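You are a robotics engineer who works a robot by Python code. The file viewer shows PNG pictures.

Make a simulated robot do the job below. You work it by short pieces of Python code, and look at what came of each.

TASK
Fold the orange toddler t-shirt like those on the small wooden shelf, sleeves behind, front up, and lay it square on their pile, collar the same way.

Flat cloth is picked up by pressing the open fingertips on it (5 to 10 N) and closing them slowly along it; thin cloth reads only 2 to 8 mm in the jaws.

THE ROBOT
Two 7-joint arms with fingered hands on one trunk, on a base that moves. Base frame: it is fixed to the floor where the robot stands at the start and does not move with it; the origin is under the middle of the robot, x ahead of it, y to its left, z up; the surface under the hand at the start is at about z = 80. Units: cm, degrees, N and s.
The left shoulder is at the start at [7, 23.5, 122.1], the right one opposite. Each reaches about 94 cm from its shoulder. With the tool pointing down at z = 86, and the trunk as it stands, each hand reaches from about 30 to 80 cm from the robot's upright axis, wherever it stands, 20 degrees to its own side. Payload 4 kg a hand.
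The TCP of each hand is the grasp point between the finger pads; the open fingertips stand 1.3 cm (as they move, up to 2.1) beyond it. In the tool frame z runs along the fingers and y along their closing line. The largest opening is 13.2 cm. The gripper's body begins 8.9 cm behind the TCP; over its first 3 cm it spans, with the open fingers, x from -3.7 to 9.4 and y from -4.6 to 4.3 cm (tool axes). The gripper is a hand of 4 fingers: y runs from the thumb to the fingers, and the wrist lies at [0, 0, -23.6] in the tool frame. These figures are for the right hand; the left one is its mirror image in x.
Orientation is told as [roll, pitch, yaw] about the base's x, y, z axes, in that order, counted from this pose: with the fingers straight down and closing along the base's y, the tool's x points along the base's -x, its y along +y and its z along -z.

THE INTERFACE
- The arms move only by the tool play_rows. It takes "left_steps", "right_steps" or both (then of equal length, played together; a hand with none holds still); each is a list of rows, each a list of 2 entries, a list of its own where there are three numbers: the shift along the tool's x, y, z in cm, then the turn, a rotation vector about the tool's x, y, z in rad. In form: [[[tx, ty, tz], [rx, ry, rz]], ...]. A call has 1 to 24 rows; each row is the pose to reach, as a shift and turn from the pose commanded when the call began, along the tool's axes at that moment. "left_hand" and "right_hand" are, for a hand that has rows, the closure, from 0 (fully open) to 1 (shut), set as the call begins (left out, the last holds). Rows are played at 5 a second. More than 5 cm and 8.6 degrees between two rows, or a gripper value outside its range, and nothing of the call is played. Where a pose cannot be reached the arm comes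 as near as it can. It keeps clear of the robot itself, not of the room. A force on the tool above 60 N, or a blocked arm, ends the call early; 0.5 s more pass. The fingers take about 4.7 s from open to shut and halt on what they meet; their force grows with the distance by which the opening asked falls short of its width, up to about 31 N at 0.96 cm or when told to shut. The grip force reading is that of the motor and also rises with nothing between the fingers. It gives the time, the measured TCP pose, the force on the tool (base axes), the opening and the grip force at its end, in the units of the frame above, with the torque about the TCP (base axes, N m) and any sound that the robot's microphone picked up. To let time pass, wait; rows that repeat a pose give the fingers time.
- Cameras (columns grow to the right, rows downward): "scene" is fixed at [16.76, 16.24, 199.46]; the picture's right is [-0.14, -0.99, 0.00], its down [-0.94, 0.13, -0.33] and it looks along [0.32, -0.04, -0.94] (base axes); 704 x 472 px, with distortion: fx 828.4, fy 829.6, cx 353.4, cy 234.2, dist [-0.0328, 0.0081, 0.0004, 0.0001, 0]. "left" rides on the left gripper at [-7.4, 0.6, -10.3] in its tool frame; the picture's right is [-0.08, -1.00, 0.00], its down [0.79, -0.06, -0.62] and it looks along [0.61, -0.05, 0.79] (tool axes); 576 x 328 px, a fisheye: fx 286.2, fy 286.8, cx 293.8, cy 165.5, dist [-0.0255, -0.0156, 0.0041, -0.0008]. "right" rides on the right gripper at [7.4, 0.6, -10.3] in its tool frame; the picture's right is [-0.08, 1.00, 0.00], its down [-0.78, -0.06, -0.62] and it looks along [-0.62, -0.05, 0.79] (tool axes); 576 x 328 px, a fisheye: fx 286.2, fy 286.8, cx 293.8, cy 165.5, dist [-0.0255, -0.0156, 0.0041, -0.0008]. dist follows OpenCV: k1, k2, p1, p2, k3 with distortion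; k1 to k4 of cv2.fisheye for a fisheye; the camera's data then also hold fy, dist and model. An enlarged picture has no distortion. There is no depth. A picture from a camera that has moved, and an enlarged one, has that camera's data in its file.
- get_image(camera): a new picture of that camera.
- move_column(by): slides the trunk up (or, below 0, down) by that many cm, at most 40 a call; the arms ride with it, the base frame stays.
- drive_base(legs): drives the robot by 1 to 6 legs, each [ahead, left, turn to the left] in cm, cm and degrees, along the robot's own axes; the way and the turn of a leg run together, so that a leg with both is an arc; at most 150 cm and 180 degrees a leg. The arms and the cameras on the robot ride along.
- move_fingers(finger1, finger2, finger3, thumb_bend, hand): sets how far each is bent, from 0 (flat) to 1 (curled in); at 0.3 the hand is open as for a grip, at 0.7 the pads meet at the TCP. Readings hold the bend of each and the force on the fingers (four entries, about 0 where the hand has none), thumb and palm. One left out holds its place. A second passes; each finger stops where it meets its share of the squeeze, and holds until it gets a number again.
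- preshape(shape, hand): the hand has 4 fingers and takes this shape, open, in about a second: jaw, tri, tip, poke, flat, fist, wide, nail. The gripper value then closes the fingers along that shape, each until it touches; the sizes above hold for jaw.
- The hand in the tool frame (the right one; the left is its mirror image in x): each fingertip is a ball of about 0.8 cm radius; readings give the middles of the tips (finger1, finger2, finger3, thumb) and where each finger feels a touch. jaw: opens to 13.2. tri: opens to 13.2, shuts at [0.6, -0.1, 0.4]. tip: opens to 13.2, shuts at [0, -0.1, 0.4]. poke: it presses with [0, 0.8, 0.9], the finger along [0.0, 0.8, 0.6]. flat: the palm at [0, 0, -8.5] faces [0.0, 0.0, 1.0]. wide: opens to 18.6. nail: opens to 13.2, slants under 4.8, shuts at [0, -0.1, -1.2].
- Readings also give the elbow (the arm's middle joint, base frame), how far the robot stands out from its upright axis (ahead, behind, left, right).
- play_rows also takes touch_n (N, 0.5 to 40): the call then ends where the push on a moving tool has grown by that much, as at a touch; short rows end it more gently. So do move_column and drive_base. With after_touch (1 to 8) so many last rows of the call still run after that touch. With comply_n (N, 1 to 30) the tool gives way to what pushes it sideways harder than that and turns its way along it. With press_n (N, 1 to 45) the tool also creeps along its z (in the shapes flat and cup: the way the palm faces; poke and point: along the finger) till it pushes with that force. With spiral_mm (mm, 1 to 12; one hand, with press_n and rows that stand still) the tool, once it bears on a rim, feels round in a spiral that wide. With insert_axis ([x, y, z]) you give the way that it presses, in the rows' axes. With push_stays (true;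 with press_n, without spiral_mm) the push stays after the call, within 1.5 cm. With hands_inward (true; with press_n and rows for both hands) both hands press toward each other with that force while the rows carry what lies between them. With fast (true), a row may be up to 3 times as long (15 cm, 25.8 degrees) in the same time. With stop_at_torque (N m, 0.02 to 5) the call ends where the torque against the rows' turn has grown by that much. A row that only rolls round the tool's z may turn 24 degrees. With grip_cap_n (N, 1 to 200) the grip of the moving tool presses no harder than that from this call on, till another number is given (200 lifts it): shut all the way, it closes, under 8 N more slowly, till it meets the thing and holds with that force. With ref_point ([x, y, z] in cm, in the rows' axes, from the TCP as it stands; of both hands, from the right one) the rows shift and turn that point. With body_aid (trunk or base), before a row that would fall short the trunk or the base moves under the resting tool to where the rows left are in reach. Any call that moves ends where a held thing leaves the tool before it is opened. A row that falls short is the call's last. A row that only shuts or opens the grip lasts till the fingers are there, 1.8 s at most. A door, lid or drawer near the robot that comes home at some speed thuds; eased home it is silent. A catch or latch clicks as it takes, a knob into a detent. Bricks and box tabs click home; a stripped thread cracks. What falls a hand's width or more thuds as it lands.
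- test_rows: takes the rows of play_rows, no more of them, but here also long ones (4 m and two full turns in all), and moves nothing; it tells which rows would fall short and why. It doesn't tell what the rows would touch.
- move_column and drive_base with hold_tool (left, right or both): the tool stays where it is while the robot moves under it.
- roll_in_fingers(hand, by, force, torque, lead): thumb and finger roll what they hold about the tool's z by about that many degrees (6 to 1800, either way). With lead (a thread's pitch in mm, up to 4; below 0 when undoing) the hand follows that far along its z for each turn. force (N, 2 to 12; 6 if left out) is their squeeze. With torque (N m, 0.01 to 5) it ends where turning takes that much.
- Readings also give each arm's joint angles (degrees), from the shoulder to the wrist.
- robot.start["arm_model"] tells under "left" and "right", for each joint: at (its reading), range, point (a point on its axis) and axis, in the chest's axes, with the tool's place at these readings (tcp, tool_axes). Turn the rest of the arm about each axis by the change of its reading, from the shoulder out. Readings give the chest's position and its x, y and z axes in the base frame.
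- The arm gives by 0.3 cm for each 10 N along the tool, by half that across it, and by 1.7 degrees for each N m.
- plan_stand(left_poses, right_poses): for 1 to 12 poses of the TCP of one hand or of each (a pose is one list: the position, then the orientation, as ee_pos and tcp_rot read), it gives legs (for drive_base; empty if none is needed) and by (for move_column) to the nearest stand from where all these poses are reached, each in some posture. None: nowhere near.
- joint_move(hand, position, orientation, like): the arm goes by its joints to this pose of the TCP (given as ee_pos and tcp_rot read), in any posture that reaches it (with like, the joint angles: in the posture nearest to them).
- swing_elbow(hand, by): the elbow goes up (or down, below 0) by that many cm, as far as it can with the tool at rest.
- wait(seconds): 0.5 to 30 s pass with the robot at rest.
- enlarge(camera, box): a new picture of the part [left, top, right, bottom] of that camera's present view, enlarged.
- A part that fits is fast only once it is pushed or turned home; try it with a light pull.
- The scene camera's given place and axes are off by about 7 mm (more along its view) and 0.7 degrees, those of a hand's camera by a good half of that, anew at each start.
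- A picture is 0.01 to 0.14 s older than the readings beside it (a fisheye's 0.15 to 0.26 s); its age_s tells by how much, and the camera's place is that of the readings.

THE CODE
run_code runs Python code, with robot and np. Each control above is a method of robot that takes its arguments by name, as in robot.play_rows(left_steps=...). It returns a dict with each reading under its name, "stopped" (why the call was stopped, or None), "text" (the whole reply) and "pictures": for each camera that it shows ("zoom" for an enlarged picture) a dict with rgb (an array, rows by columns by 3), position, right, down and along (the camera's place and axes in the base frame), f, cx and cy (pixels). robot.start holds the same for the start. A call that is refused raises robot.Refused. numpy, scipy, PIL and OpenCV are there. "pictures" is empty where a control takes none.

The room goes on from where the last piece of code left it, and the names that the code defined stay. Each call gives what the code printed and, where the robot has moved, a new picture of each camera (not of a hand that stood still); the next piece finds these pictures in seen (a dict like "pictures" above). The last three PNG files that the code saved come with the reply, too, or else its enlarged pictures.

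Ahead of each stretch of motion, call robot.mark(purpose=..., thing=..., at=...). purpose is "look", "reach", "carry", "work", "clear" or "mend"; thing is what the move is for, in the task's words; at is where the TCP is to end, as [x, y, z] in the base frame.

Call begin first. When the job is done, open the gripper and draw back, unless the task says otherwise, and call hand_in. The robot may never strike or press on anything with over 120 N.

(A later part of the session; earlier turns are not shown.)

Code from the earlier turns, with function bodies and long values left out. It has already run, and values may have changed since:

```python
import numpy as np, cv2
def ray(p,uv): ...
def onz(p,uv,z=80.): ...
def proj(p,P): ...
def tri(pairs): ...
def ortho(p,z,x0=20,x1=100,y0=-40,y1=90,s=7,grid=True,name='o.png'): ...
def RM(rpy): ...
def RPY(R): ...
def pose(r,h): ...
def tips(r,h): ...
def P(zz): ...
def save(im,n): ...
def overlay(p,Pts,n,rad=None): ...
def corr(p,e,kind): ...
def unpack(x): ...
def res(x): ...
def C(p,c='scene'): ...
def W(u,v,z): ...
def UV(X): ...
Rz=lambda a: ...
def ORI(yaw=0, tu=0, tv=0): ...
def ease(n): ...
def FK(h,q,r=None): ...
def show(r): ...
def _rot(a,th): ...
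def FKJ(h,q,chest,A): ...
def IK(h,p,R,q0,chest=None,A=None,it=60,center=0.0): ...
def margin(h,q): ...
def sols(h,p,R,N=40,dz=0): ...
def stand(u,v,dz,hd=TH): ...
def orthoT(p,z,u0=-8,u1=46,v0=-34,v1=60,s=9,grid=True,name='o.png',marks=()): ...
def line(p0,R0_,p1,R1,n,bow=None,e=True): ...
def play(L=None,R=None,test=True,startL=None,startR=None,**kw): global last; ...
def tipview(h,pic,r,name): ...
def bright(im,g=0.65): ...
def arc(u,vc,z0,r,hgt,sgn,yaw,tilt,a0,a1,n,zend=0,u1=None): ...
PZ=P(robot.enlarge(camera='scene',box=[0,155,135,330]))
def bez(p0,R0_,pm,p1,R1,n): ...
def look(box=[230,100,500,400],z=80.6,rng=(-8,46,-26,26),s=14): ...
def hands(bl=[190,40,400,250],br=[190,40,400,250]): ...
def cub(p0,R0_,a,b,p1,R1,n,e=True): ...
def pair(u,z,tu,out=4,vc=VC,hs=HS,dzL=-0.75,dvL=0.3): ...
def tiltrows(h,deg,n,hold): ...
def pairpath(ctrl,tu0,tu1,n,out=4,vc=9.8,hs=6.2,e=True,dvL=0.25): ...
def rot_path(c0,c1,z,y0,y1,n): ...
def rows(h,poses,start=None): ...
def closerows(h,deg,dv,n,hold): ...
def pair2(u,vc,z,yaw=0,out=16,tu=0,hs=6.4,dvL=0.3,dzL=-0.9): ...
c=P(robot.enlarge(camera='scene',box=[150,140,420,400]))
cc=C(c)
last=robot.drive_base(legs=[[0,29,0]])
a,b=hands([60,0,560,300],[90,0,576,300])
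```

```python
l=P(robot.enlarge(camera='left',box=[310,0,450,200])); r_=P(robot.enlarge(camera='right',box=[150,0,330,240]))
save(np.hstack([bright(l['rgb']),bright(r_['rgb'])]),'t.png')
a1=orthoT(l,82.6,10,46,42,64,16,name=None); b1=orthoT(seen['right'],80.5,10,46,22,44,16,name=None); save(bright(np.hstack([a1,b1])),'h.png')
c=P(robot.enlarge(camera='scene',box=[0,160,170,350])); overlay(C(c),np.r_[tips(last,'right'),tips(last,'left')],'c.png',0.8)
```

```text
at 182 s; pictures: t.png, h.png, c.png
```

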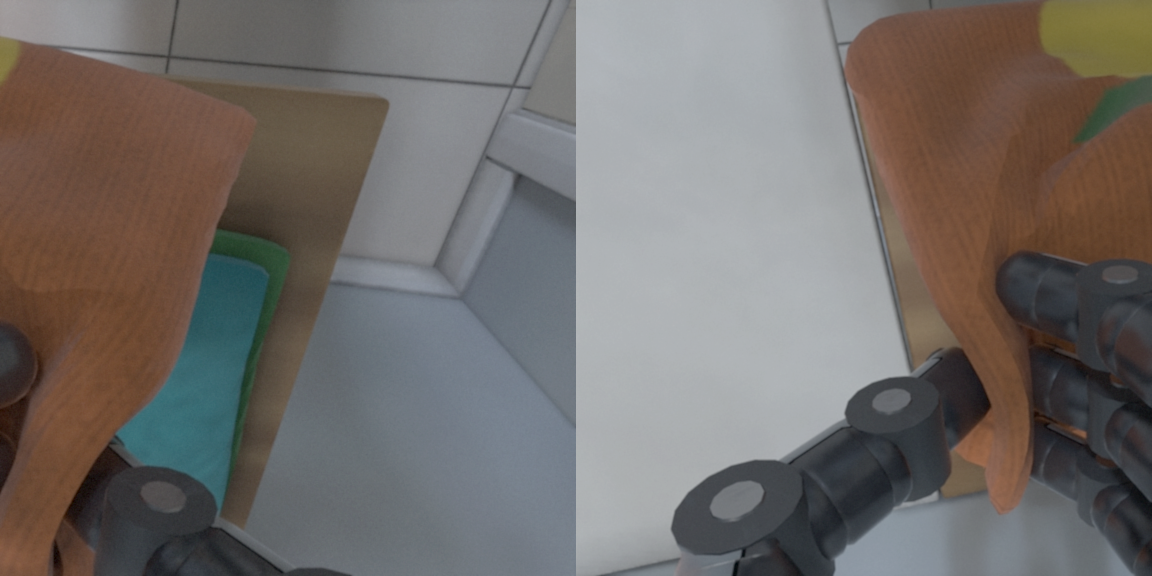

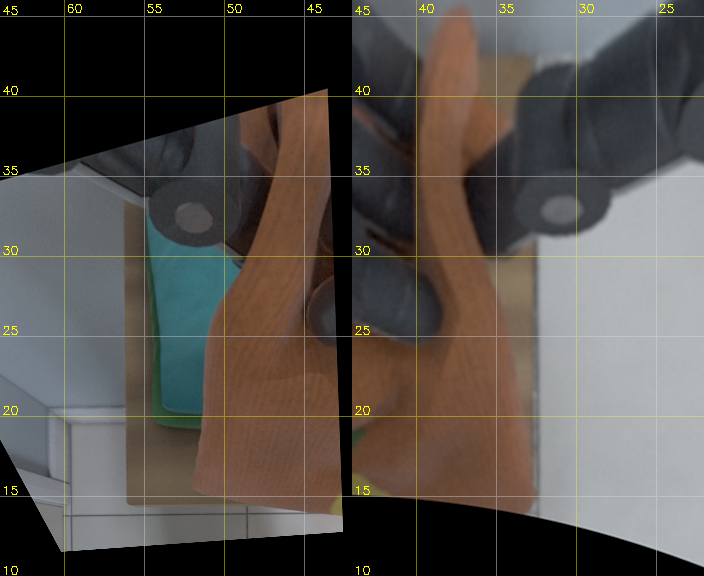

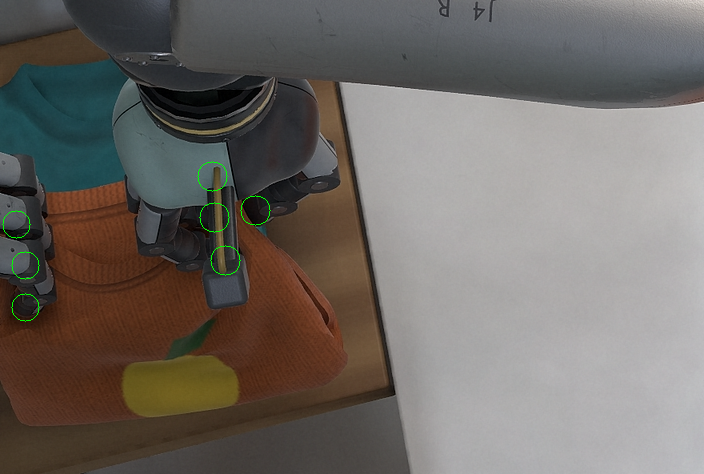

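```python
robot.mark(purpose='carry',thing='folded orange toddler t-shirt, onto the pile',at=W(34.2,39.8,85.8).tolist())
a,b=pair2(26.0,45.6,95.6,2.5,12,hs=6.25)
x=robot.test_rows(left_steps=rows('left',[a,pair2(34.2,46,85.8,2,12,hs=6.25)[0]]),right_steps=rows('right',[b,pair2(34.2,46,85.8,2,12,hs=6.25)[1]])); print(x['text'])
play(bez(*pose(last,'left'),W(25,51.5,99),*a,12),bez(*pose(last,'right'),W(25,39,99.8),*b,12)); print(last['stands out'])
a,b=hands([150,0,470,260],[110,0,430,260]);
c=P(robot.enlarge(camera='scene',box=[0,170,160,340])); orthoT(C(c),83.5,12,44,30,58,20,name='o.png');
```

```text
every row is in reach
left fingertips at the last pose, as now bent (base frame): [[65.3, 62.9, 84.6], [67.6, 63.1, 84.7], [69.9, 63.6, 84.6], [67.3, 65.2, 84.4]]
right fingertips at the last pose, as now bent (base frame): [[67.0, 52.4, 85.4], [69.2, 52.9, 85.6], [71.5, 53.1, 85.4], [69.5, 50.8, 85.3]]
t 184.5 stopped None
left uv [25.73 52.1 ] z 94.72 rot [11.9, -0.2, -170.6] F [-0.1, -0.3, -0.3] gap 1.58 grip 0.1 ff [0.0, 0.0, 0.1, 0.0, 0.0, 0.0] 
   q [106.7, 32.4, -109.6, 93.2, -67.6, 18.6, 65.3] elbow [35.69, 87.11, 130.2] tips [[-2.28, 1.02, 0.5], [-0.01, 1.24, 0.51], [2.36, 0.97, 0.52], [0.01, -0.98, 0.29]]
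right uv [26.28 39.26] z 95.63 rot [12.0, 0.0, 9.0] F [-0.1, 0.3, -0.1] gap 1.47 grip 0.1 ff [0.0, 0.0, 0.0, 0.1, 0.0, 0.1] 
   q [104.9, 14.5, -106.0, 82.3, -68.1, 20.4, 68.7] elbow [47.39, 19.01, 130.31] tips [[2.38, 0.95, 0.56], [-0.06, 1.17, 0.47], [-2.35, 1.0, 0.56], [0.02, -0.9, 0.28]]
[63.0, 29.0, 48.0, 37.0]
at 184 s; pictures: scene, right, left, t.png, o.png
```

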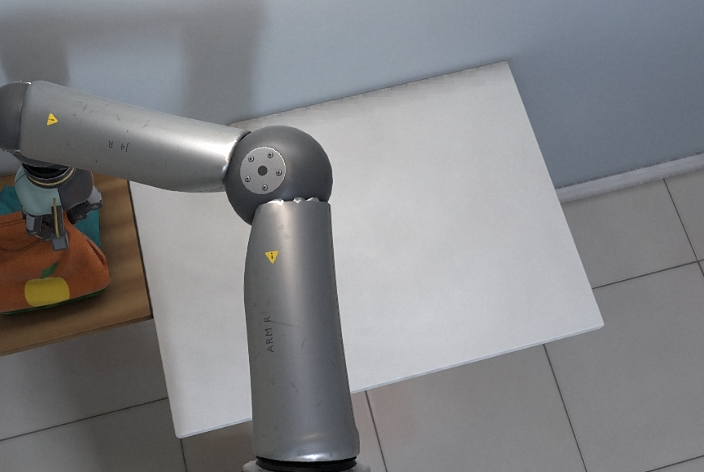

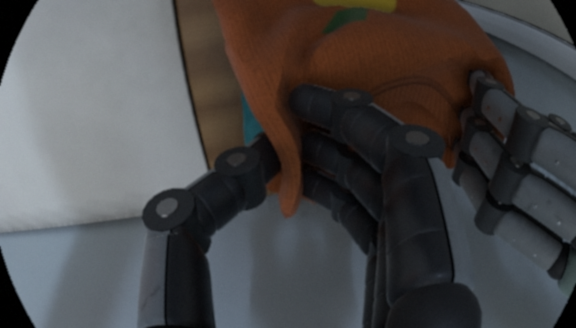

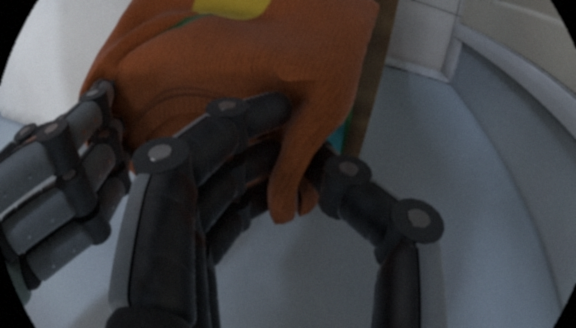

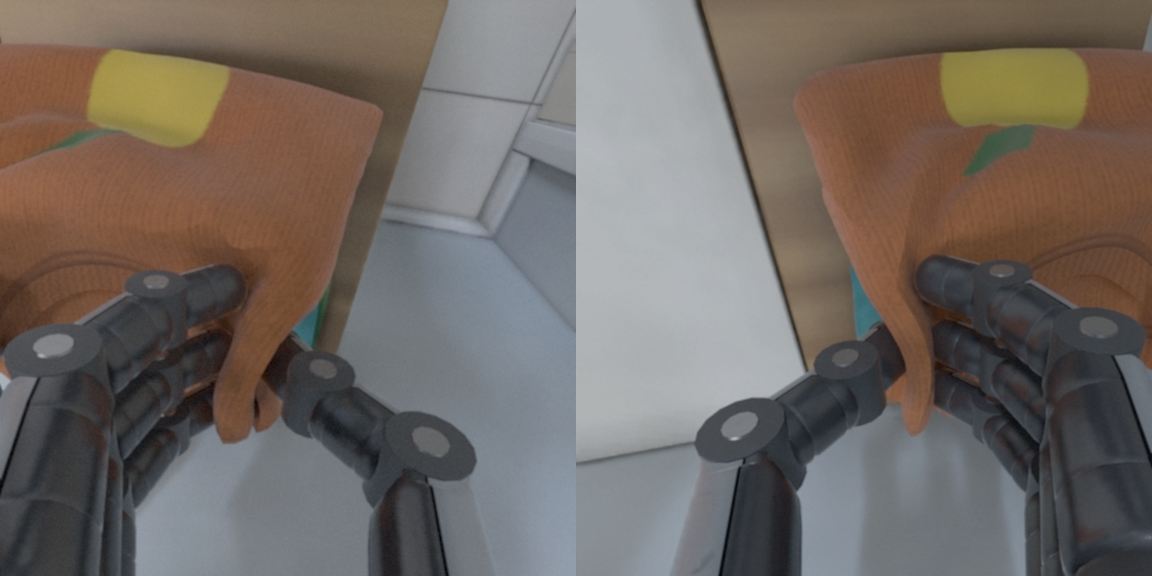

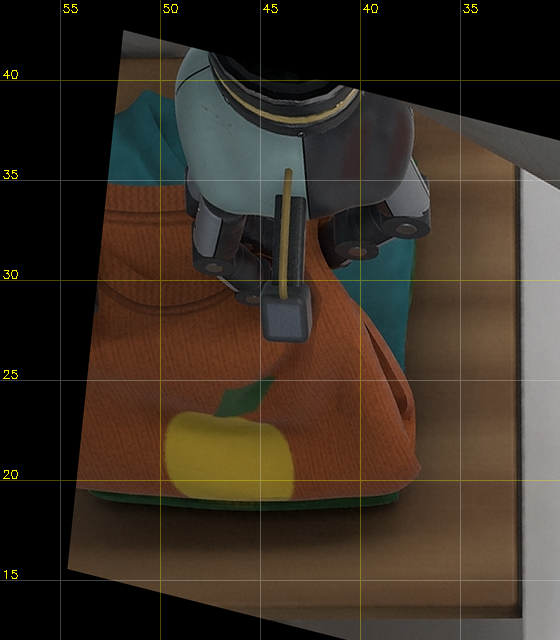

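```python
L=[];R=[]
for s in ease(14):
    q=(1-s)**3*np.array([26.0,95.6])+3*s*(1-s)**2*np.array([29.5,93.5])+3*s*s*(1-s)*np.array([33.2,90.0])+s**3*np.array([34.2,86.0])
    a,b=pair2(q[0],45.6+0.3*s,q[1],2.5-0.5*s,12,hs=6.25+0.15*s); L.append(a); R.append(b)
play(L,R); print(last['stands out'])
a,b=hands([150,0,470,260],[110,0,430,260]);
c=P(robot.enlarge(camera='scene',box=[0,150,160,340])); orthoT(C(c),84,12,44,30,58,20,name='o.png');
```

```text
t 187.6 stopped None
left uv [33.94 52.56] z 85.47 rot [12.1, 0.4, -171.3] F [-1.8, -0.4, 7.5] gap 1.57 grip 0.1 ff [0.0, 0.1, 0.0, 0.1, 0.1, 0.0] 
   q [96.3, 20.4, -116.6, 65.3, -59.8, 22.8, 51.4] elbow [40.0, 80.89, 124.6] tips [[-2.28, 1.02, 0.5], [-0.01, 1.24, 0.51], [2.36, 0.97, 0.52], [0.01, -0.98, 0.29]]
right uv [34.33 39.57] z 86.42 rot [12.2, 0.0, 9.1] F [-2.8, -0.6, 8.3] gap 1.46 grip 0.1 ff [0.0, 0.0, 0.0, 0.0, 0.1, 0.0] 
   q [94.6, 0.8, -116.1, 49.8, -62.1, 27.7, 53.1] elbow [47.71, 27.19, 123.8] tips [[2.26, 1.03, 0.49], [-0.06, 1.17, 0.47], [-2.35, 1.0, 0.56], [0.02, -0.9, 0.28]]
[72.0, 29.0, 41.0, 30.0]
at 188 s; pictures: scene, right, left, t.png, o.png
```

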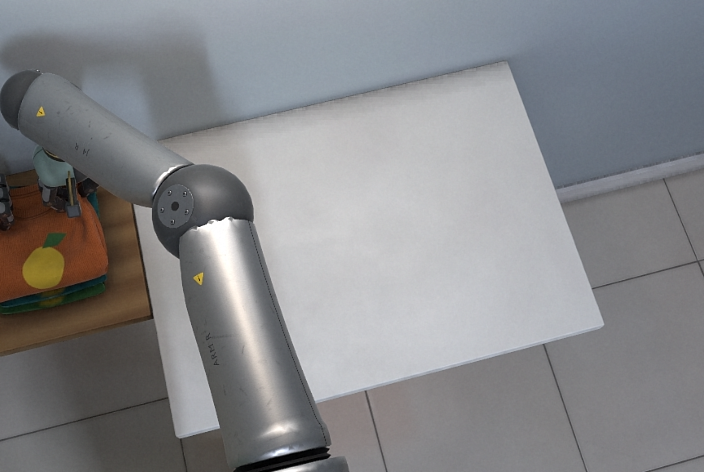

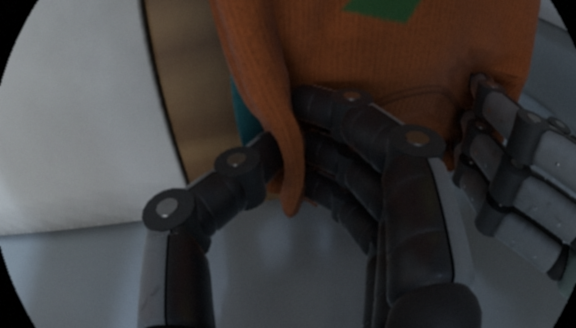

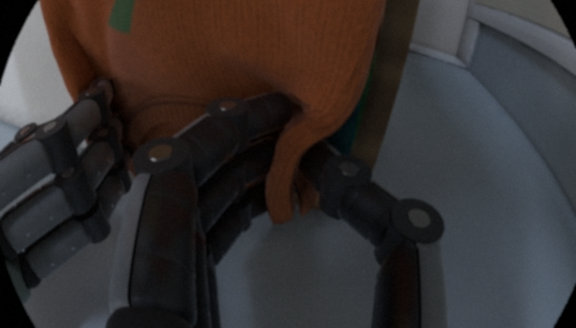

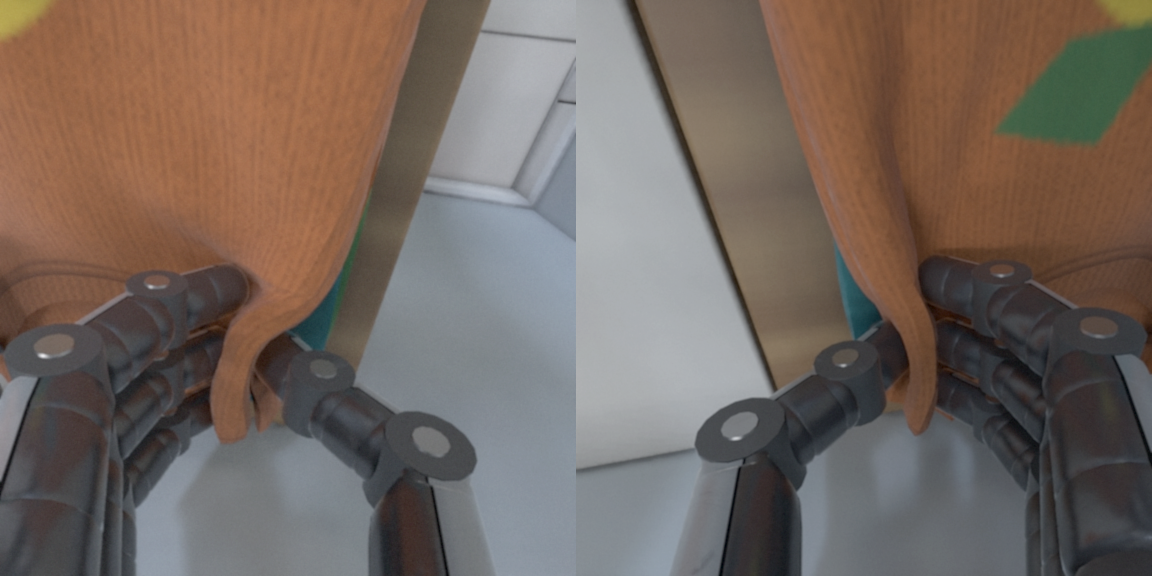

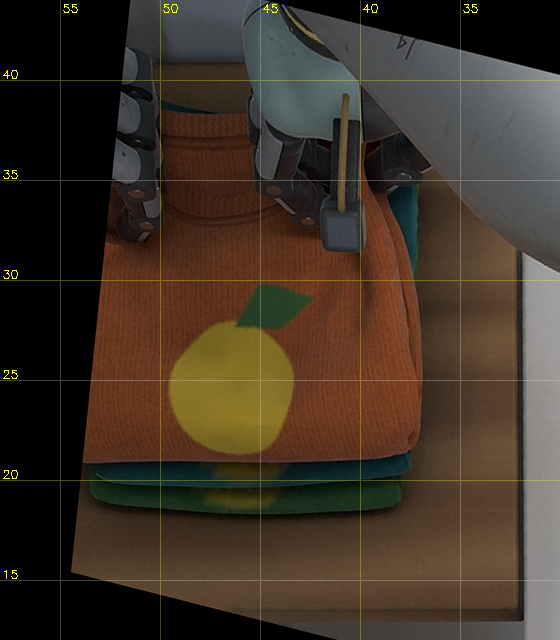

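```python
robot.mark(purpose='clear',thing='folded orange toddler t-shirt',at=W(27,28,97).tolist())
L=[];R=[]
for i in range(11):
    s=(i+1)/11; a,b=pair2(34.15,45.9,min(87.2,86.9+0.15*i),2,12-3*s,hs=6.4+5.6*s); L.append(a); R.append(b)
L+=bez(*L[-1],W(33,60,90),W(28,58.5,96),ORI(180,0,5),9)
R+=bez(*R[-1],W(33,31,91),W(27,27,97),ORI(0,0,-3),9)
x=robot.test_rows(left_steps=rows('left',L),right_steps=rows('right',R)); print(x['text'])
for h,PP in (('left',L),):
    q=np.array(last[h+'_joint angles'])
    for p_,R_ in PP[::3]+PP[-1:]:
        q,e_,ps=IK(h,p_,R_,q); print(UV(ps[3]).round(),UV(ps[4]).round(),end=' | ')
play(L,R,left_hand=0.8,right_hand=0.8); print(last['stands out'])
a,b=hands([20,0,330,240],[300,0,576,240]);
c=P(robot.enlarge(camera='scene',box=[0,150,160,340])); orthoT(C(c),85.5,12,44,30,58,20,name='o.png');
```

```text
every row is in reach
left fingertips at the last pose, as now bent (base frame): [[58.7, 68.2, 95.3], [61.0, 68.3, 95.3], [63.3, 68.8, 95.3], [60.7, 70.5, 95.3]]
right fingertips at the last pose, as now bent (base frame): [[61.2, 39.0, 96.1], [63.5, 39.4, 96.2], [65.8, 39.5, 96.1], [63.8, 37.3, 96.3]]
[ 9. 72.] [31. 57.] | [ 8. 73.] [31. 58.] | [ 8. 73.] [31. 59.] | [ 8. 74.] [31. 60.] | [ 8. 75.] [31. 61.] | [ 7. 76.] [29. 61.] | [ 5. 78.] [26. 60.] | [ 5. 78.] [26. 59.] | t 192.1 stopped None
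left uv [28.1  58.48] z 95.71 rot [5.2, -0.3, -172.9] F [0.1, 0.0, -0.1] gap 2.82 grip 0.1 ff [0.0, 0.0, 0.0, 0.0, 0.0, 0.1] 
   q [110.7, 31.0, -115.9, 85.8, -72.1, 21.7, 54.7] elbow [35.52, 86.38, 132.09] tips [[-2.33, 2.21, 0.52], [-0.05, 2.19, 0.45], [2.3, 2.17, 0.49], [0.04, -2.3, 0.32]]
right uv [27.06 26.98] z 96.66 rot [2.7, -0.3, 6.8] F [-0.1, 0.5, -0.3] gap 2.72 grip 0.1 ff [0.1, 0.1, 0.0, 0.0, 0.0, 0.0] 
   q [112.0, 22.1, -115.1, 86.8, -71.8, 22.0, 64.1] elbow [45.79, 14.1, 133.61] tips [[2.24, 2.16, 0.45], [-0.03, 2.07, 0.51], [-2.26, 2.16, 0.54], [0.0, -2.3, 0.27]]
[65.0, 29.0, 47.0, 42.0]
at 192 s; pictures: scene, right, left, t.png, o.png
```

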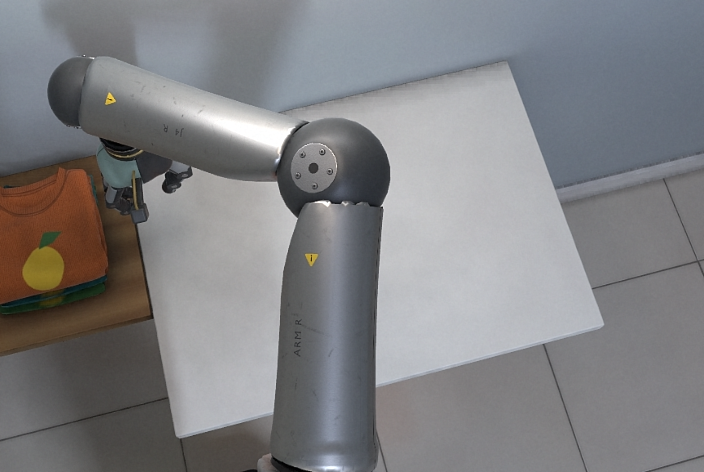

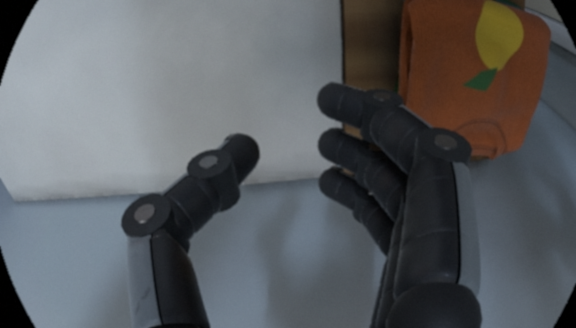

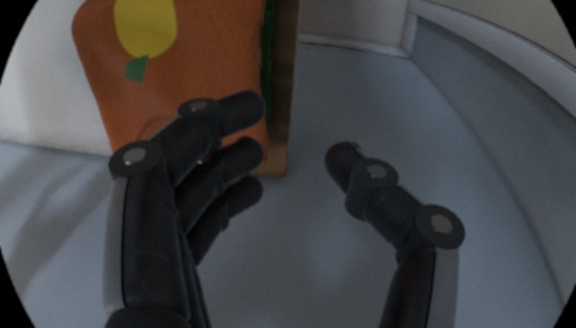

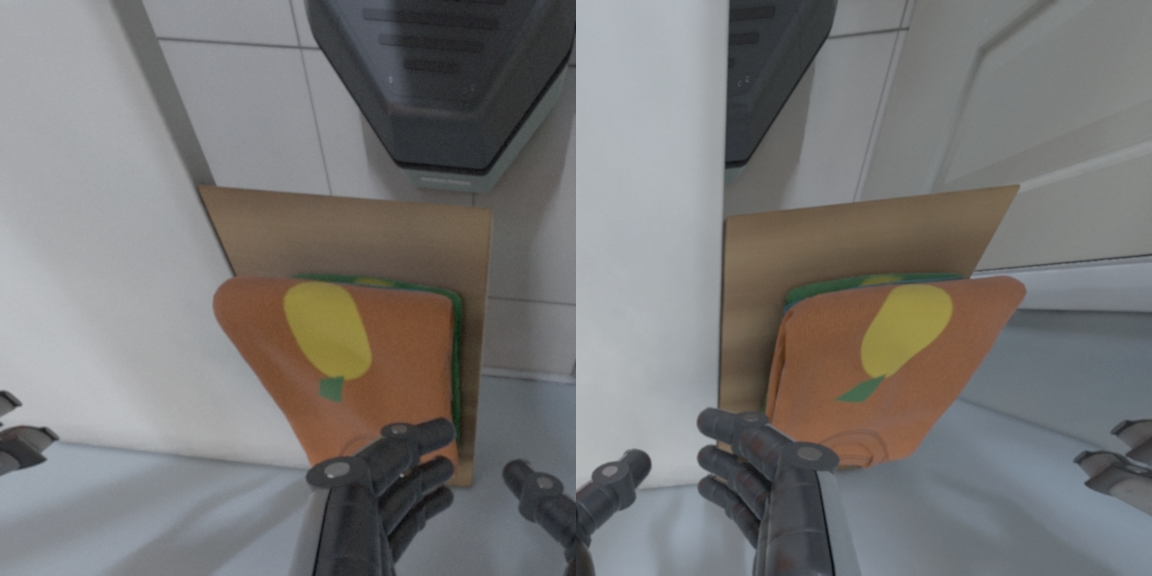

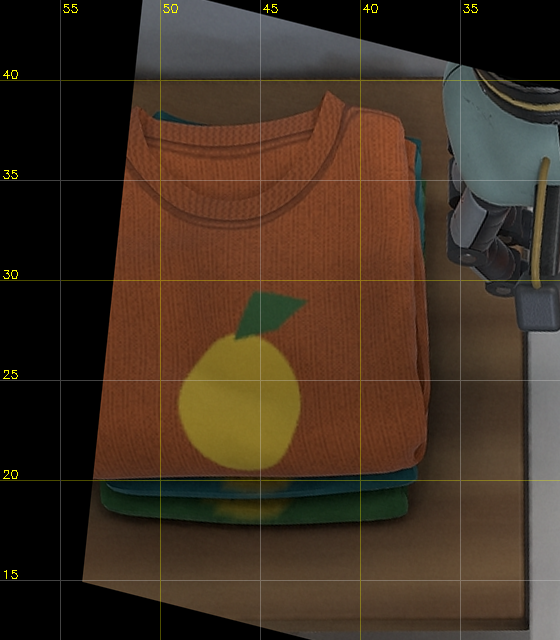

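```python
a=P(robot.enlarge(camera='left',box=[60,0,310,190])); b=P(robot.enlarge(camera='right',box=[385,0,570,175])); c=P(robot.enlarge(camera='scene',box=[0,155,130,325])); cc=C(c)
save(np.hstack([bright(a['rgb']),bright(b['rgb'])]),'t.png'); save(bright(c['rgb'],0.75),'c.png')
a1=orthoT(a,86.0,14,44,32,60,18,name=None); b1=orthoT(b,86.8,14,44,32,60,18,name=None); save(bright(np.hstack([a1,b1])),'h.png')
```

```text
at 192 s; pictures: t.png, c.png, h.png
```

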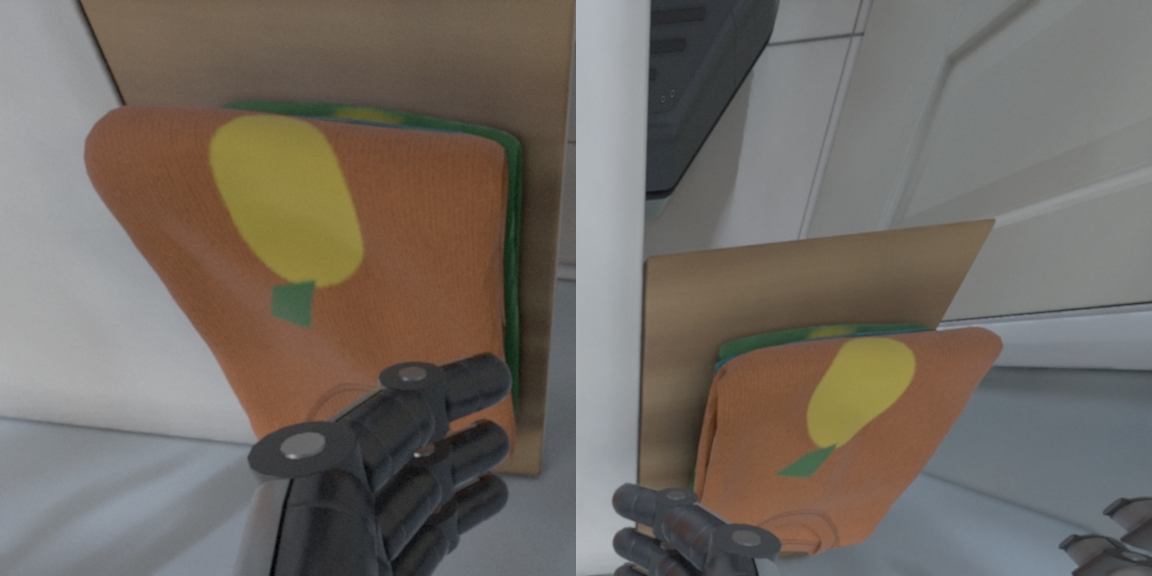

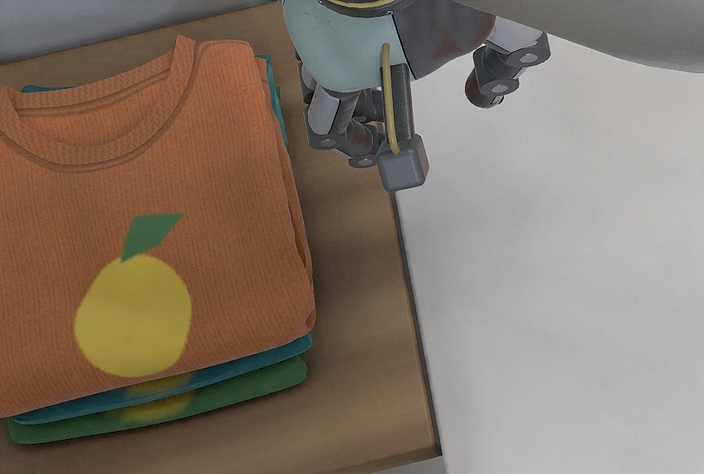

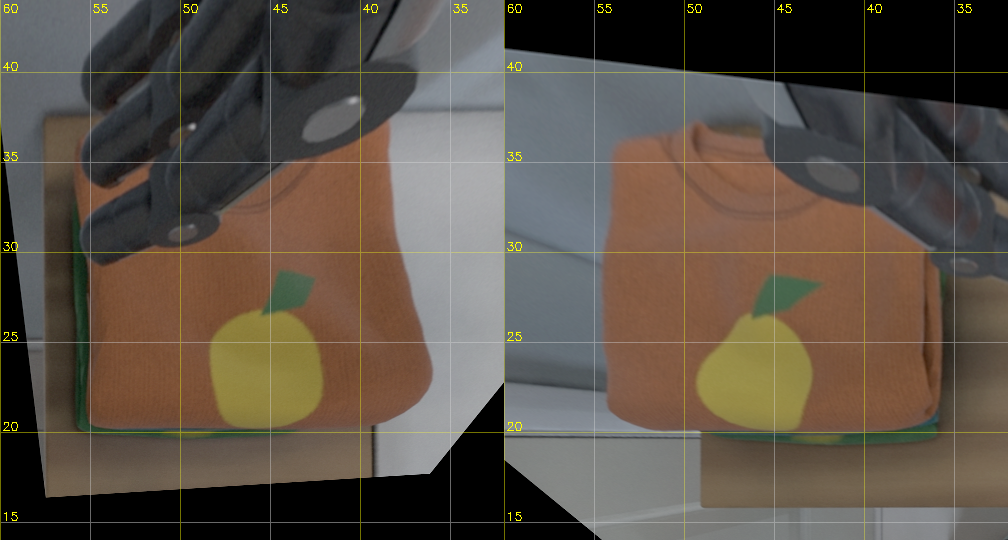

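```python
for nm,s_,l_,r_ in [('leaf base',(122,261),(315,281),(836,445)),('leaf tip',(184,213),(272,314),(778,474)),('leaf far',(135,215),(310,327),(810,476)),('print near',(130,377),(270,115),(872,338))]:
    X,er=tri([(cc,s_),(a,l_),(b,(r_[0]-576,r_[1]))]); print(nm,UV(X),round(X[2],2),np.round(er,2))
print('orange right edge',UV(onz(cc,[(315,320),(300,220),(272,120),(252,45)],85.3)))
print('orange left edge',UV(onz(a,[(505,150),(503,300),(513,420)],85.0)))
print('orange near edge',UV(onz(cc,[(5,417),(150,378),(300,340)],85.3)),'collar tips',UV(onz(cc,[(180,35),(3,88)],86)))
tp=C(PZ); print('teal',UV(onz(cc,[(312,338),(15,420),(272,57),(25,87)],83.7)),'green',UV(onz(cc,[(306,380),(10,440)],81.5)))
print(tri([(cc,(437,455)),(b,(647-576,259))]))
```

```text
leaf base [26.38 45.98] 86.91 [0.22 0.14 0.15]
leaf tip [28.5 42.7] 86.33 [0.27 0.14 0.2 ]
leaf far [28.72 45.02] 86.9 [0.26 0.14 0.18]
print near [20.22 45.96] 86.48 [0.3  0.13 0.24]
orange right edge [[21.4  36.85]
 [27.14 36.79]
 [33.23 37.42]
 [37.92 37.84]]
orange left edge [[20.58 54.93]
 [26.75 54.89]
 [34.03 55.59]]
orange near edge [[20.13 53.17]
 [20.38 45.64]
 [20.51 37.77]] collar tips [[39.11 41.4 ]
 [38.34 51.09]]
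teal [[21.05 37.51]
 [20.42 53.27]
 [37.75 37.24]
 [39.31 50.72]] green [[19.6  38.67]
 [20.18 54.44]]
(array([50.48, 42.66, 78.96]), [0.007729763297024285, 0.00772976329702876])
at 192 s; pictures: none, as the robot has not moved
```

```python
gL=W(14,49,106); gR=W(14,21,106)
robot.mark(purpose='clear',thing='folded orange toddler t-shirt on the pile',at=gR.tolist())
L=bez(*pose(last,'left'),W(25,55,104),gL,ORI(180),16); R=bez(*pose(last,'right'),W(24,24,104),gR,ORI(0),16)
q=np.array(last['left_joint angles'])
for p_,R_ in L[::4]+L[-1:]:
    q,e_,ps=IK('left',p_,R_,q); print(UV(ps[3]).round(),end=' ')
play(L,R,left_hand=0,right_hand=0); print(last['stands out'])
a=P(robot.enlarge(camera='left',box=[170,80,400,270])); c=P(robot.enlarge(camera='scene',box=[0,150,170,345]))
save(bright(a['rgb']),'t.png'); save(bright(c['rgb'],0.75),'c.png')
```

```text
[ 5. 78.] [ 5. 78.] [ 4. 77.] [ 3. 76.] [ 3. 76.] t 196.3 stopped None
left uv [13.91 48.92] z 105.92 rot [0.0, 0.2, -173.3] F [-0.1, 0.2, -0.1] gap 13.2 grip 0.0 ff [0.0, 0.0, 0.0, 0.1, 0.0, 0.1] 
   q [132.9, 24.4, -115.5, 115.2, -67.8, 32.0, 88.3] elbow [31.3, 82.18, 143.6] tips [[-2.32, 7.42, 0.49], [-0.01, 7.39, 0.53], [2.32, 7.49, 0.52], [-0.03, -7.61, 0.32]]
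right uv [14.03 20.97] z 105.98 rot [0.2, 0.2, 6.8] F [-0.1, 0.2, -0.3] gap 13.18 grip 0.2 ff [0.0, 0.0, 0.0, 0.1, 0.0, 0.0] 
   q [135.2, 36.4, -119.7, 118.6, -72.3, 30.7, 77.5] elbow [37.41, 5.1, 142.19] tips [[2.3, 7.37, 0.58], [-0.06, 7.33, 0.45], [-2.3, 7.38, 0.5], [-0.03, -7.58, 0.4]]
[51.0, 29.0, 42.0, 50.0]
at 196 s; pictures: scene, right, left, t.png, c.png
```

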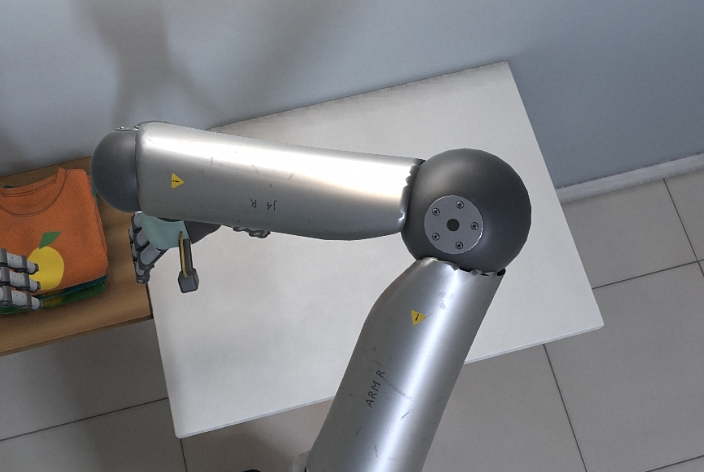

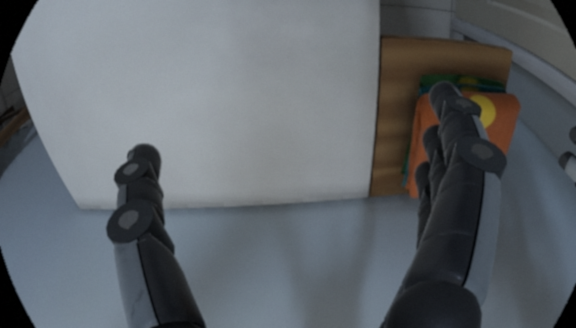

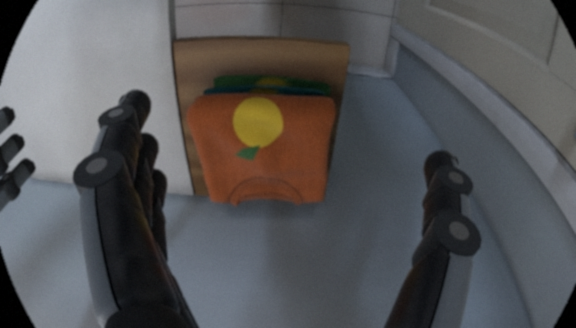

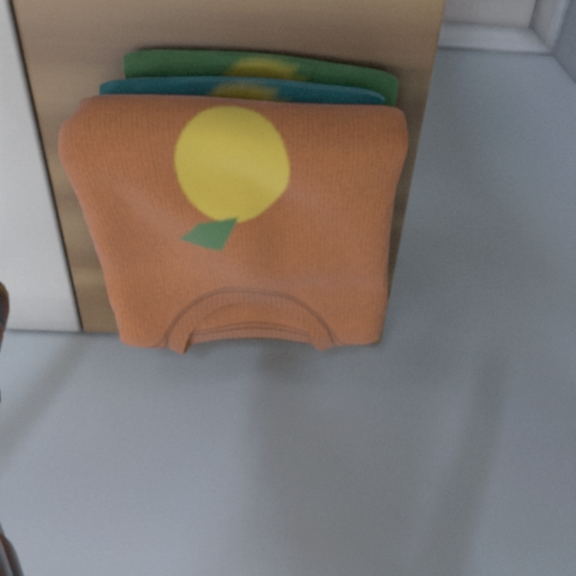

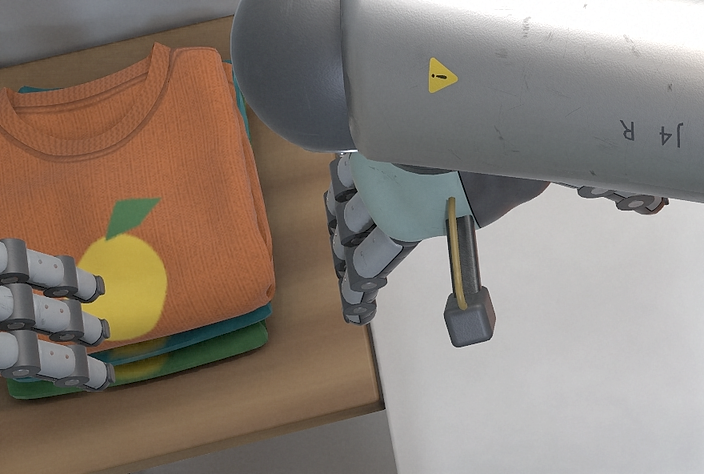

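Request:
hand_in()

```text
Handed in.
```

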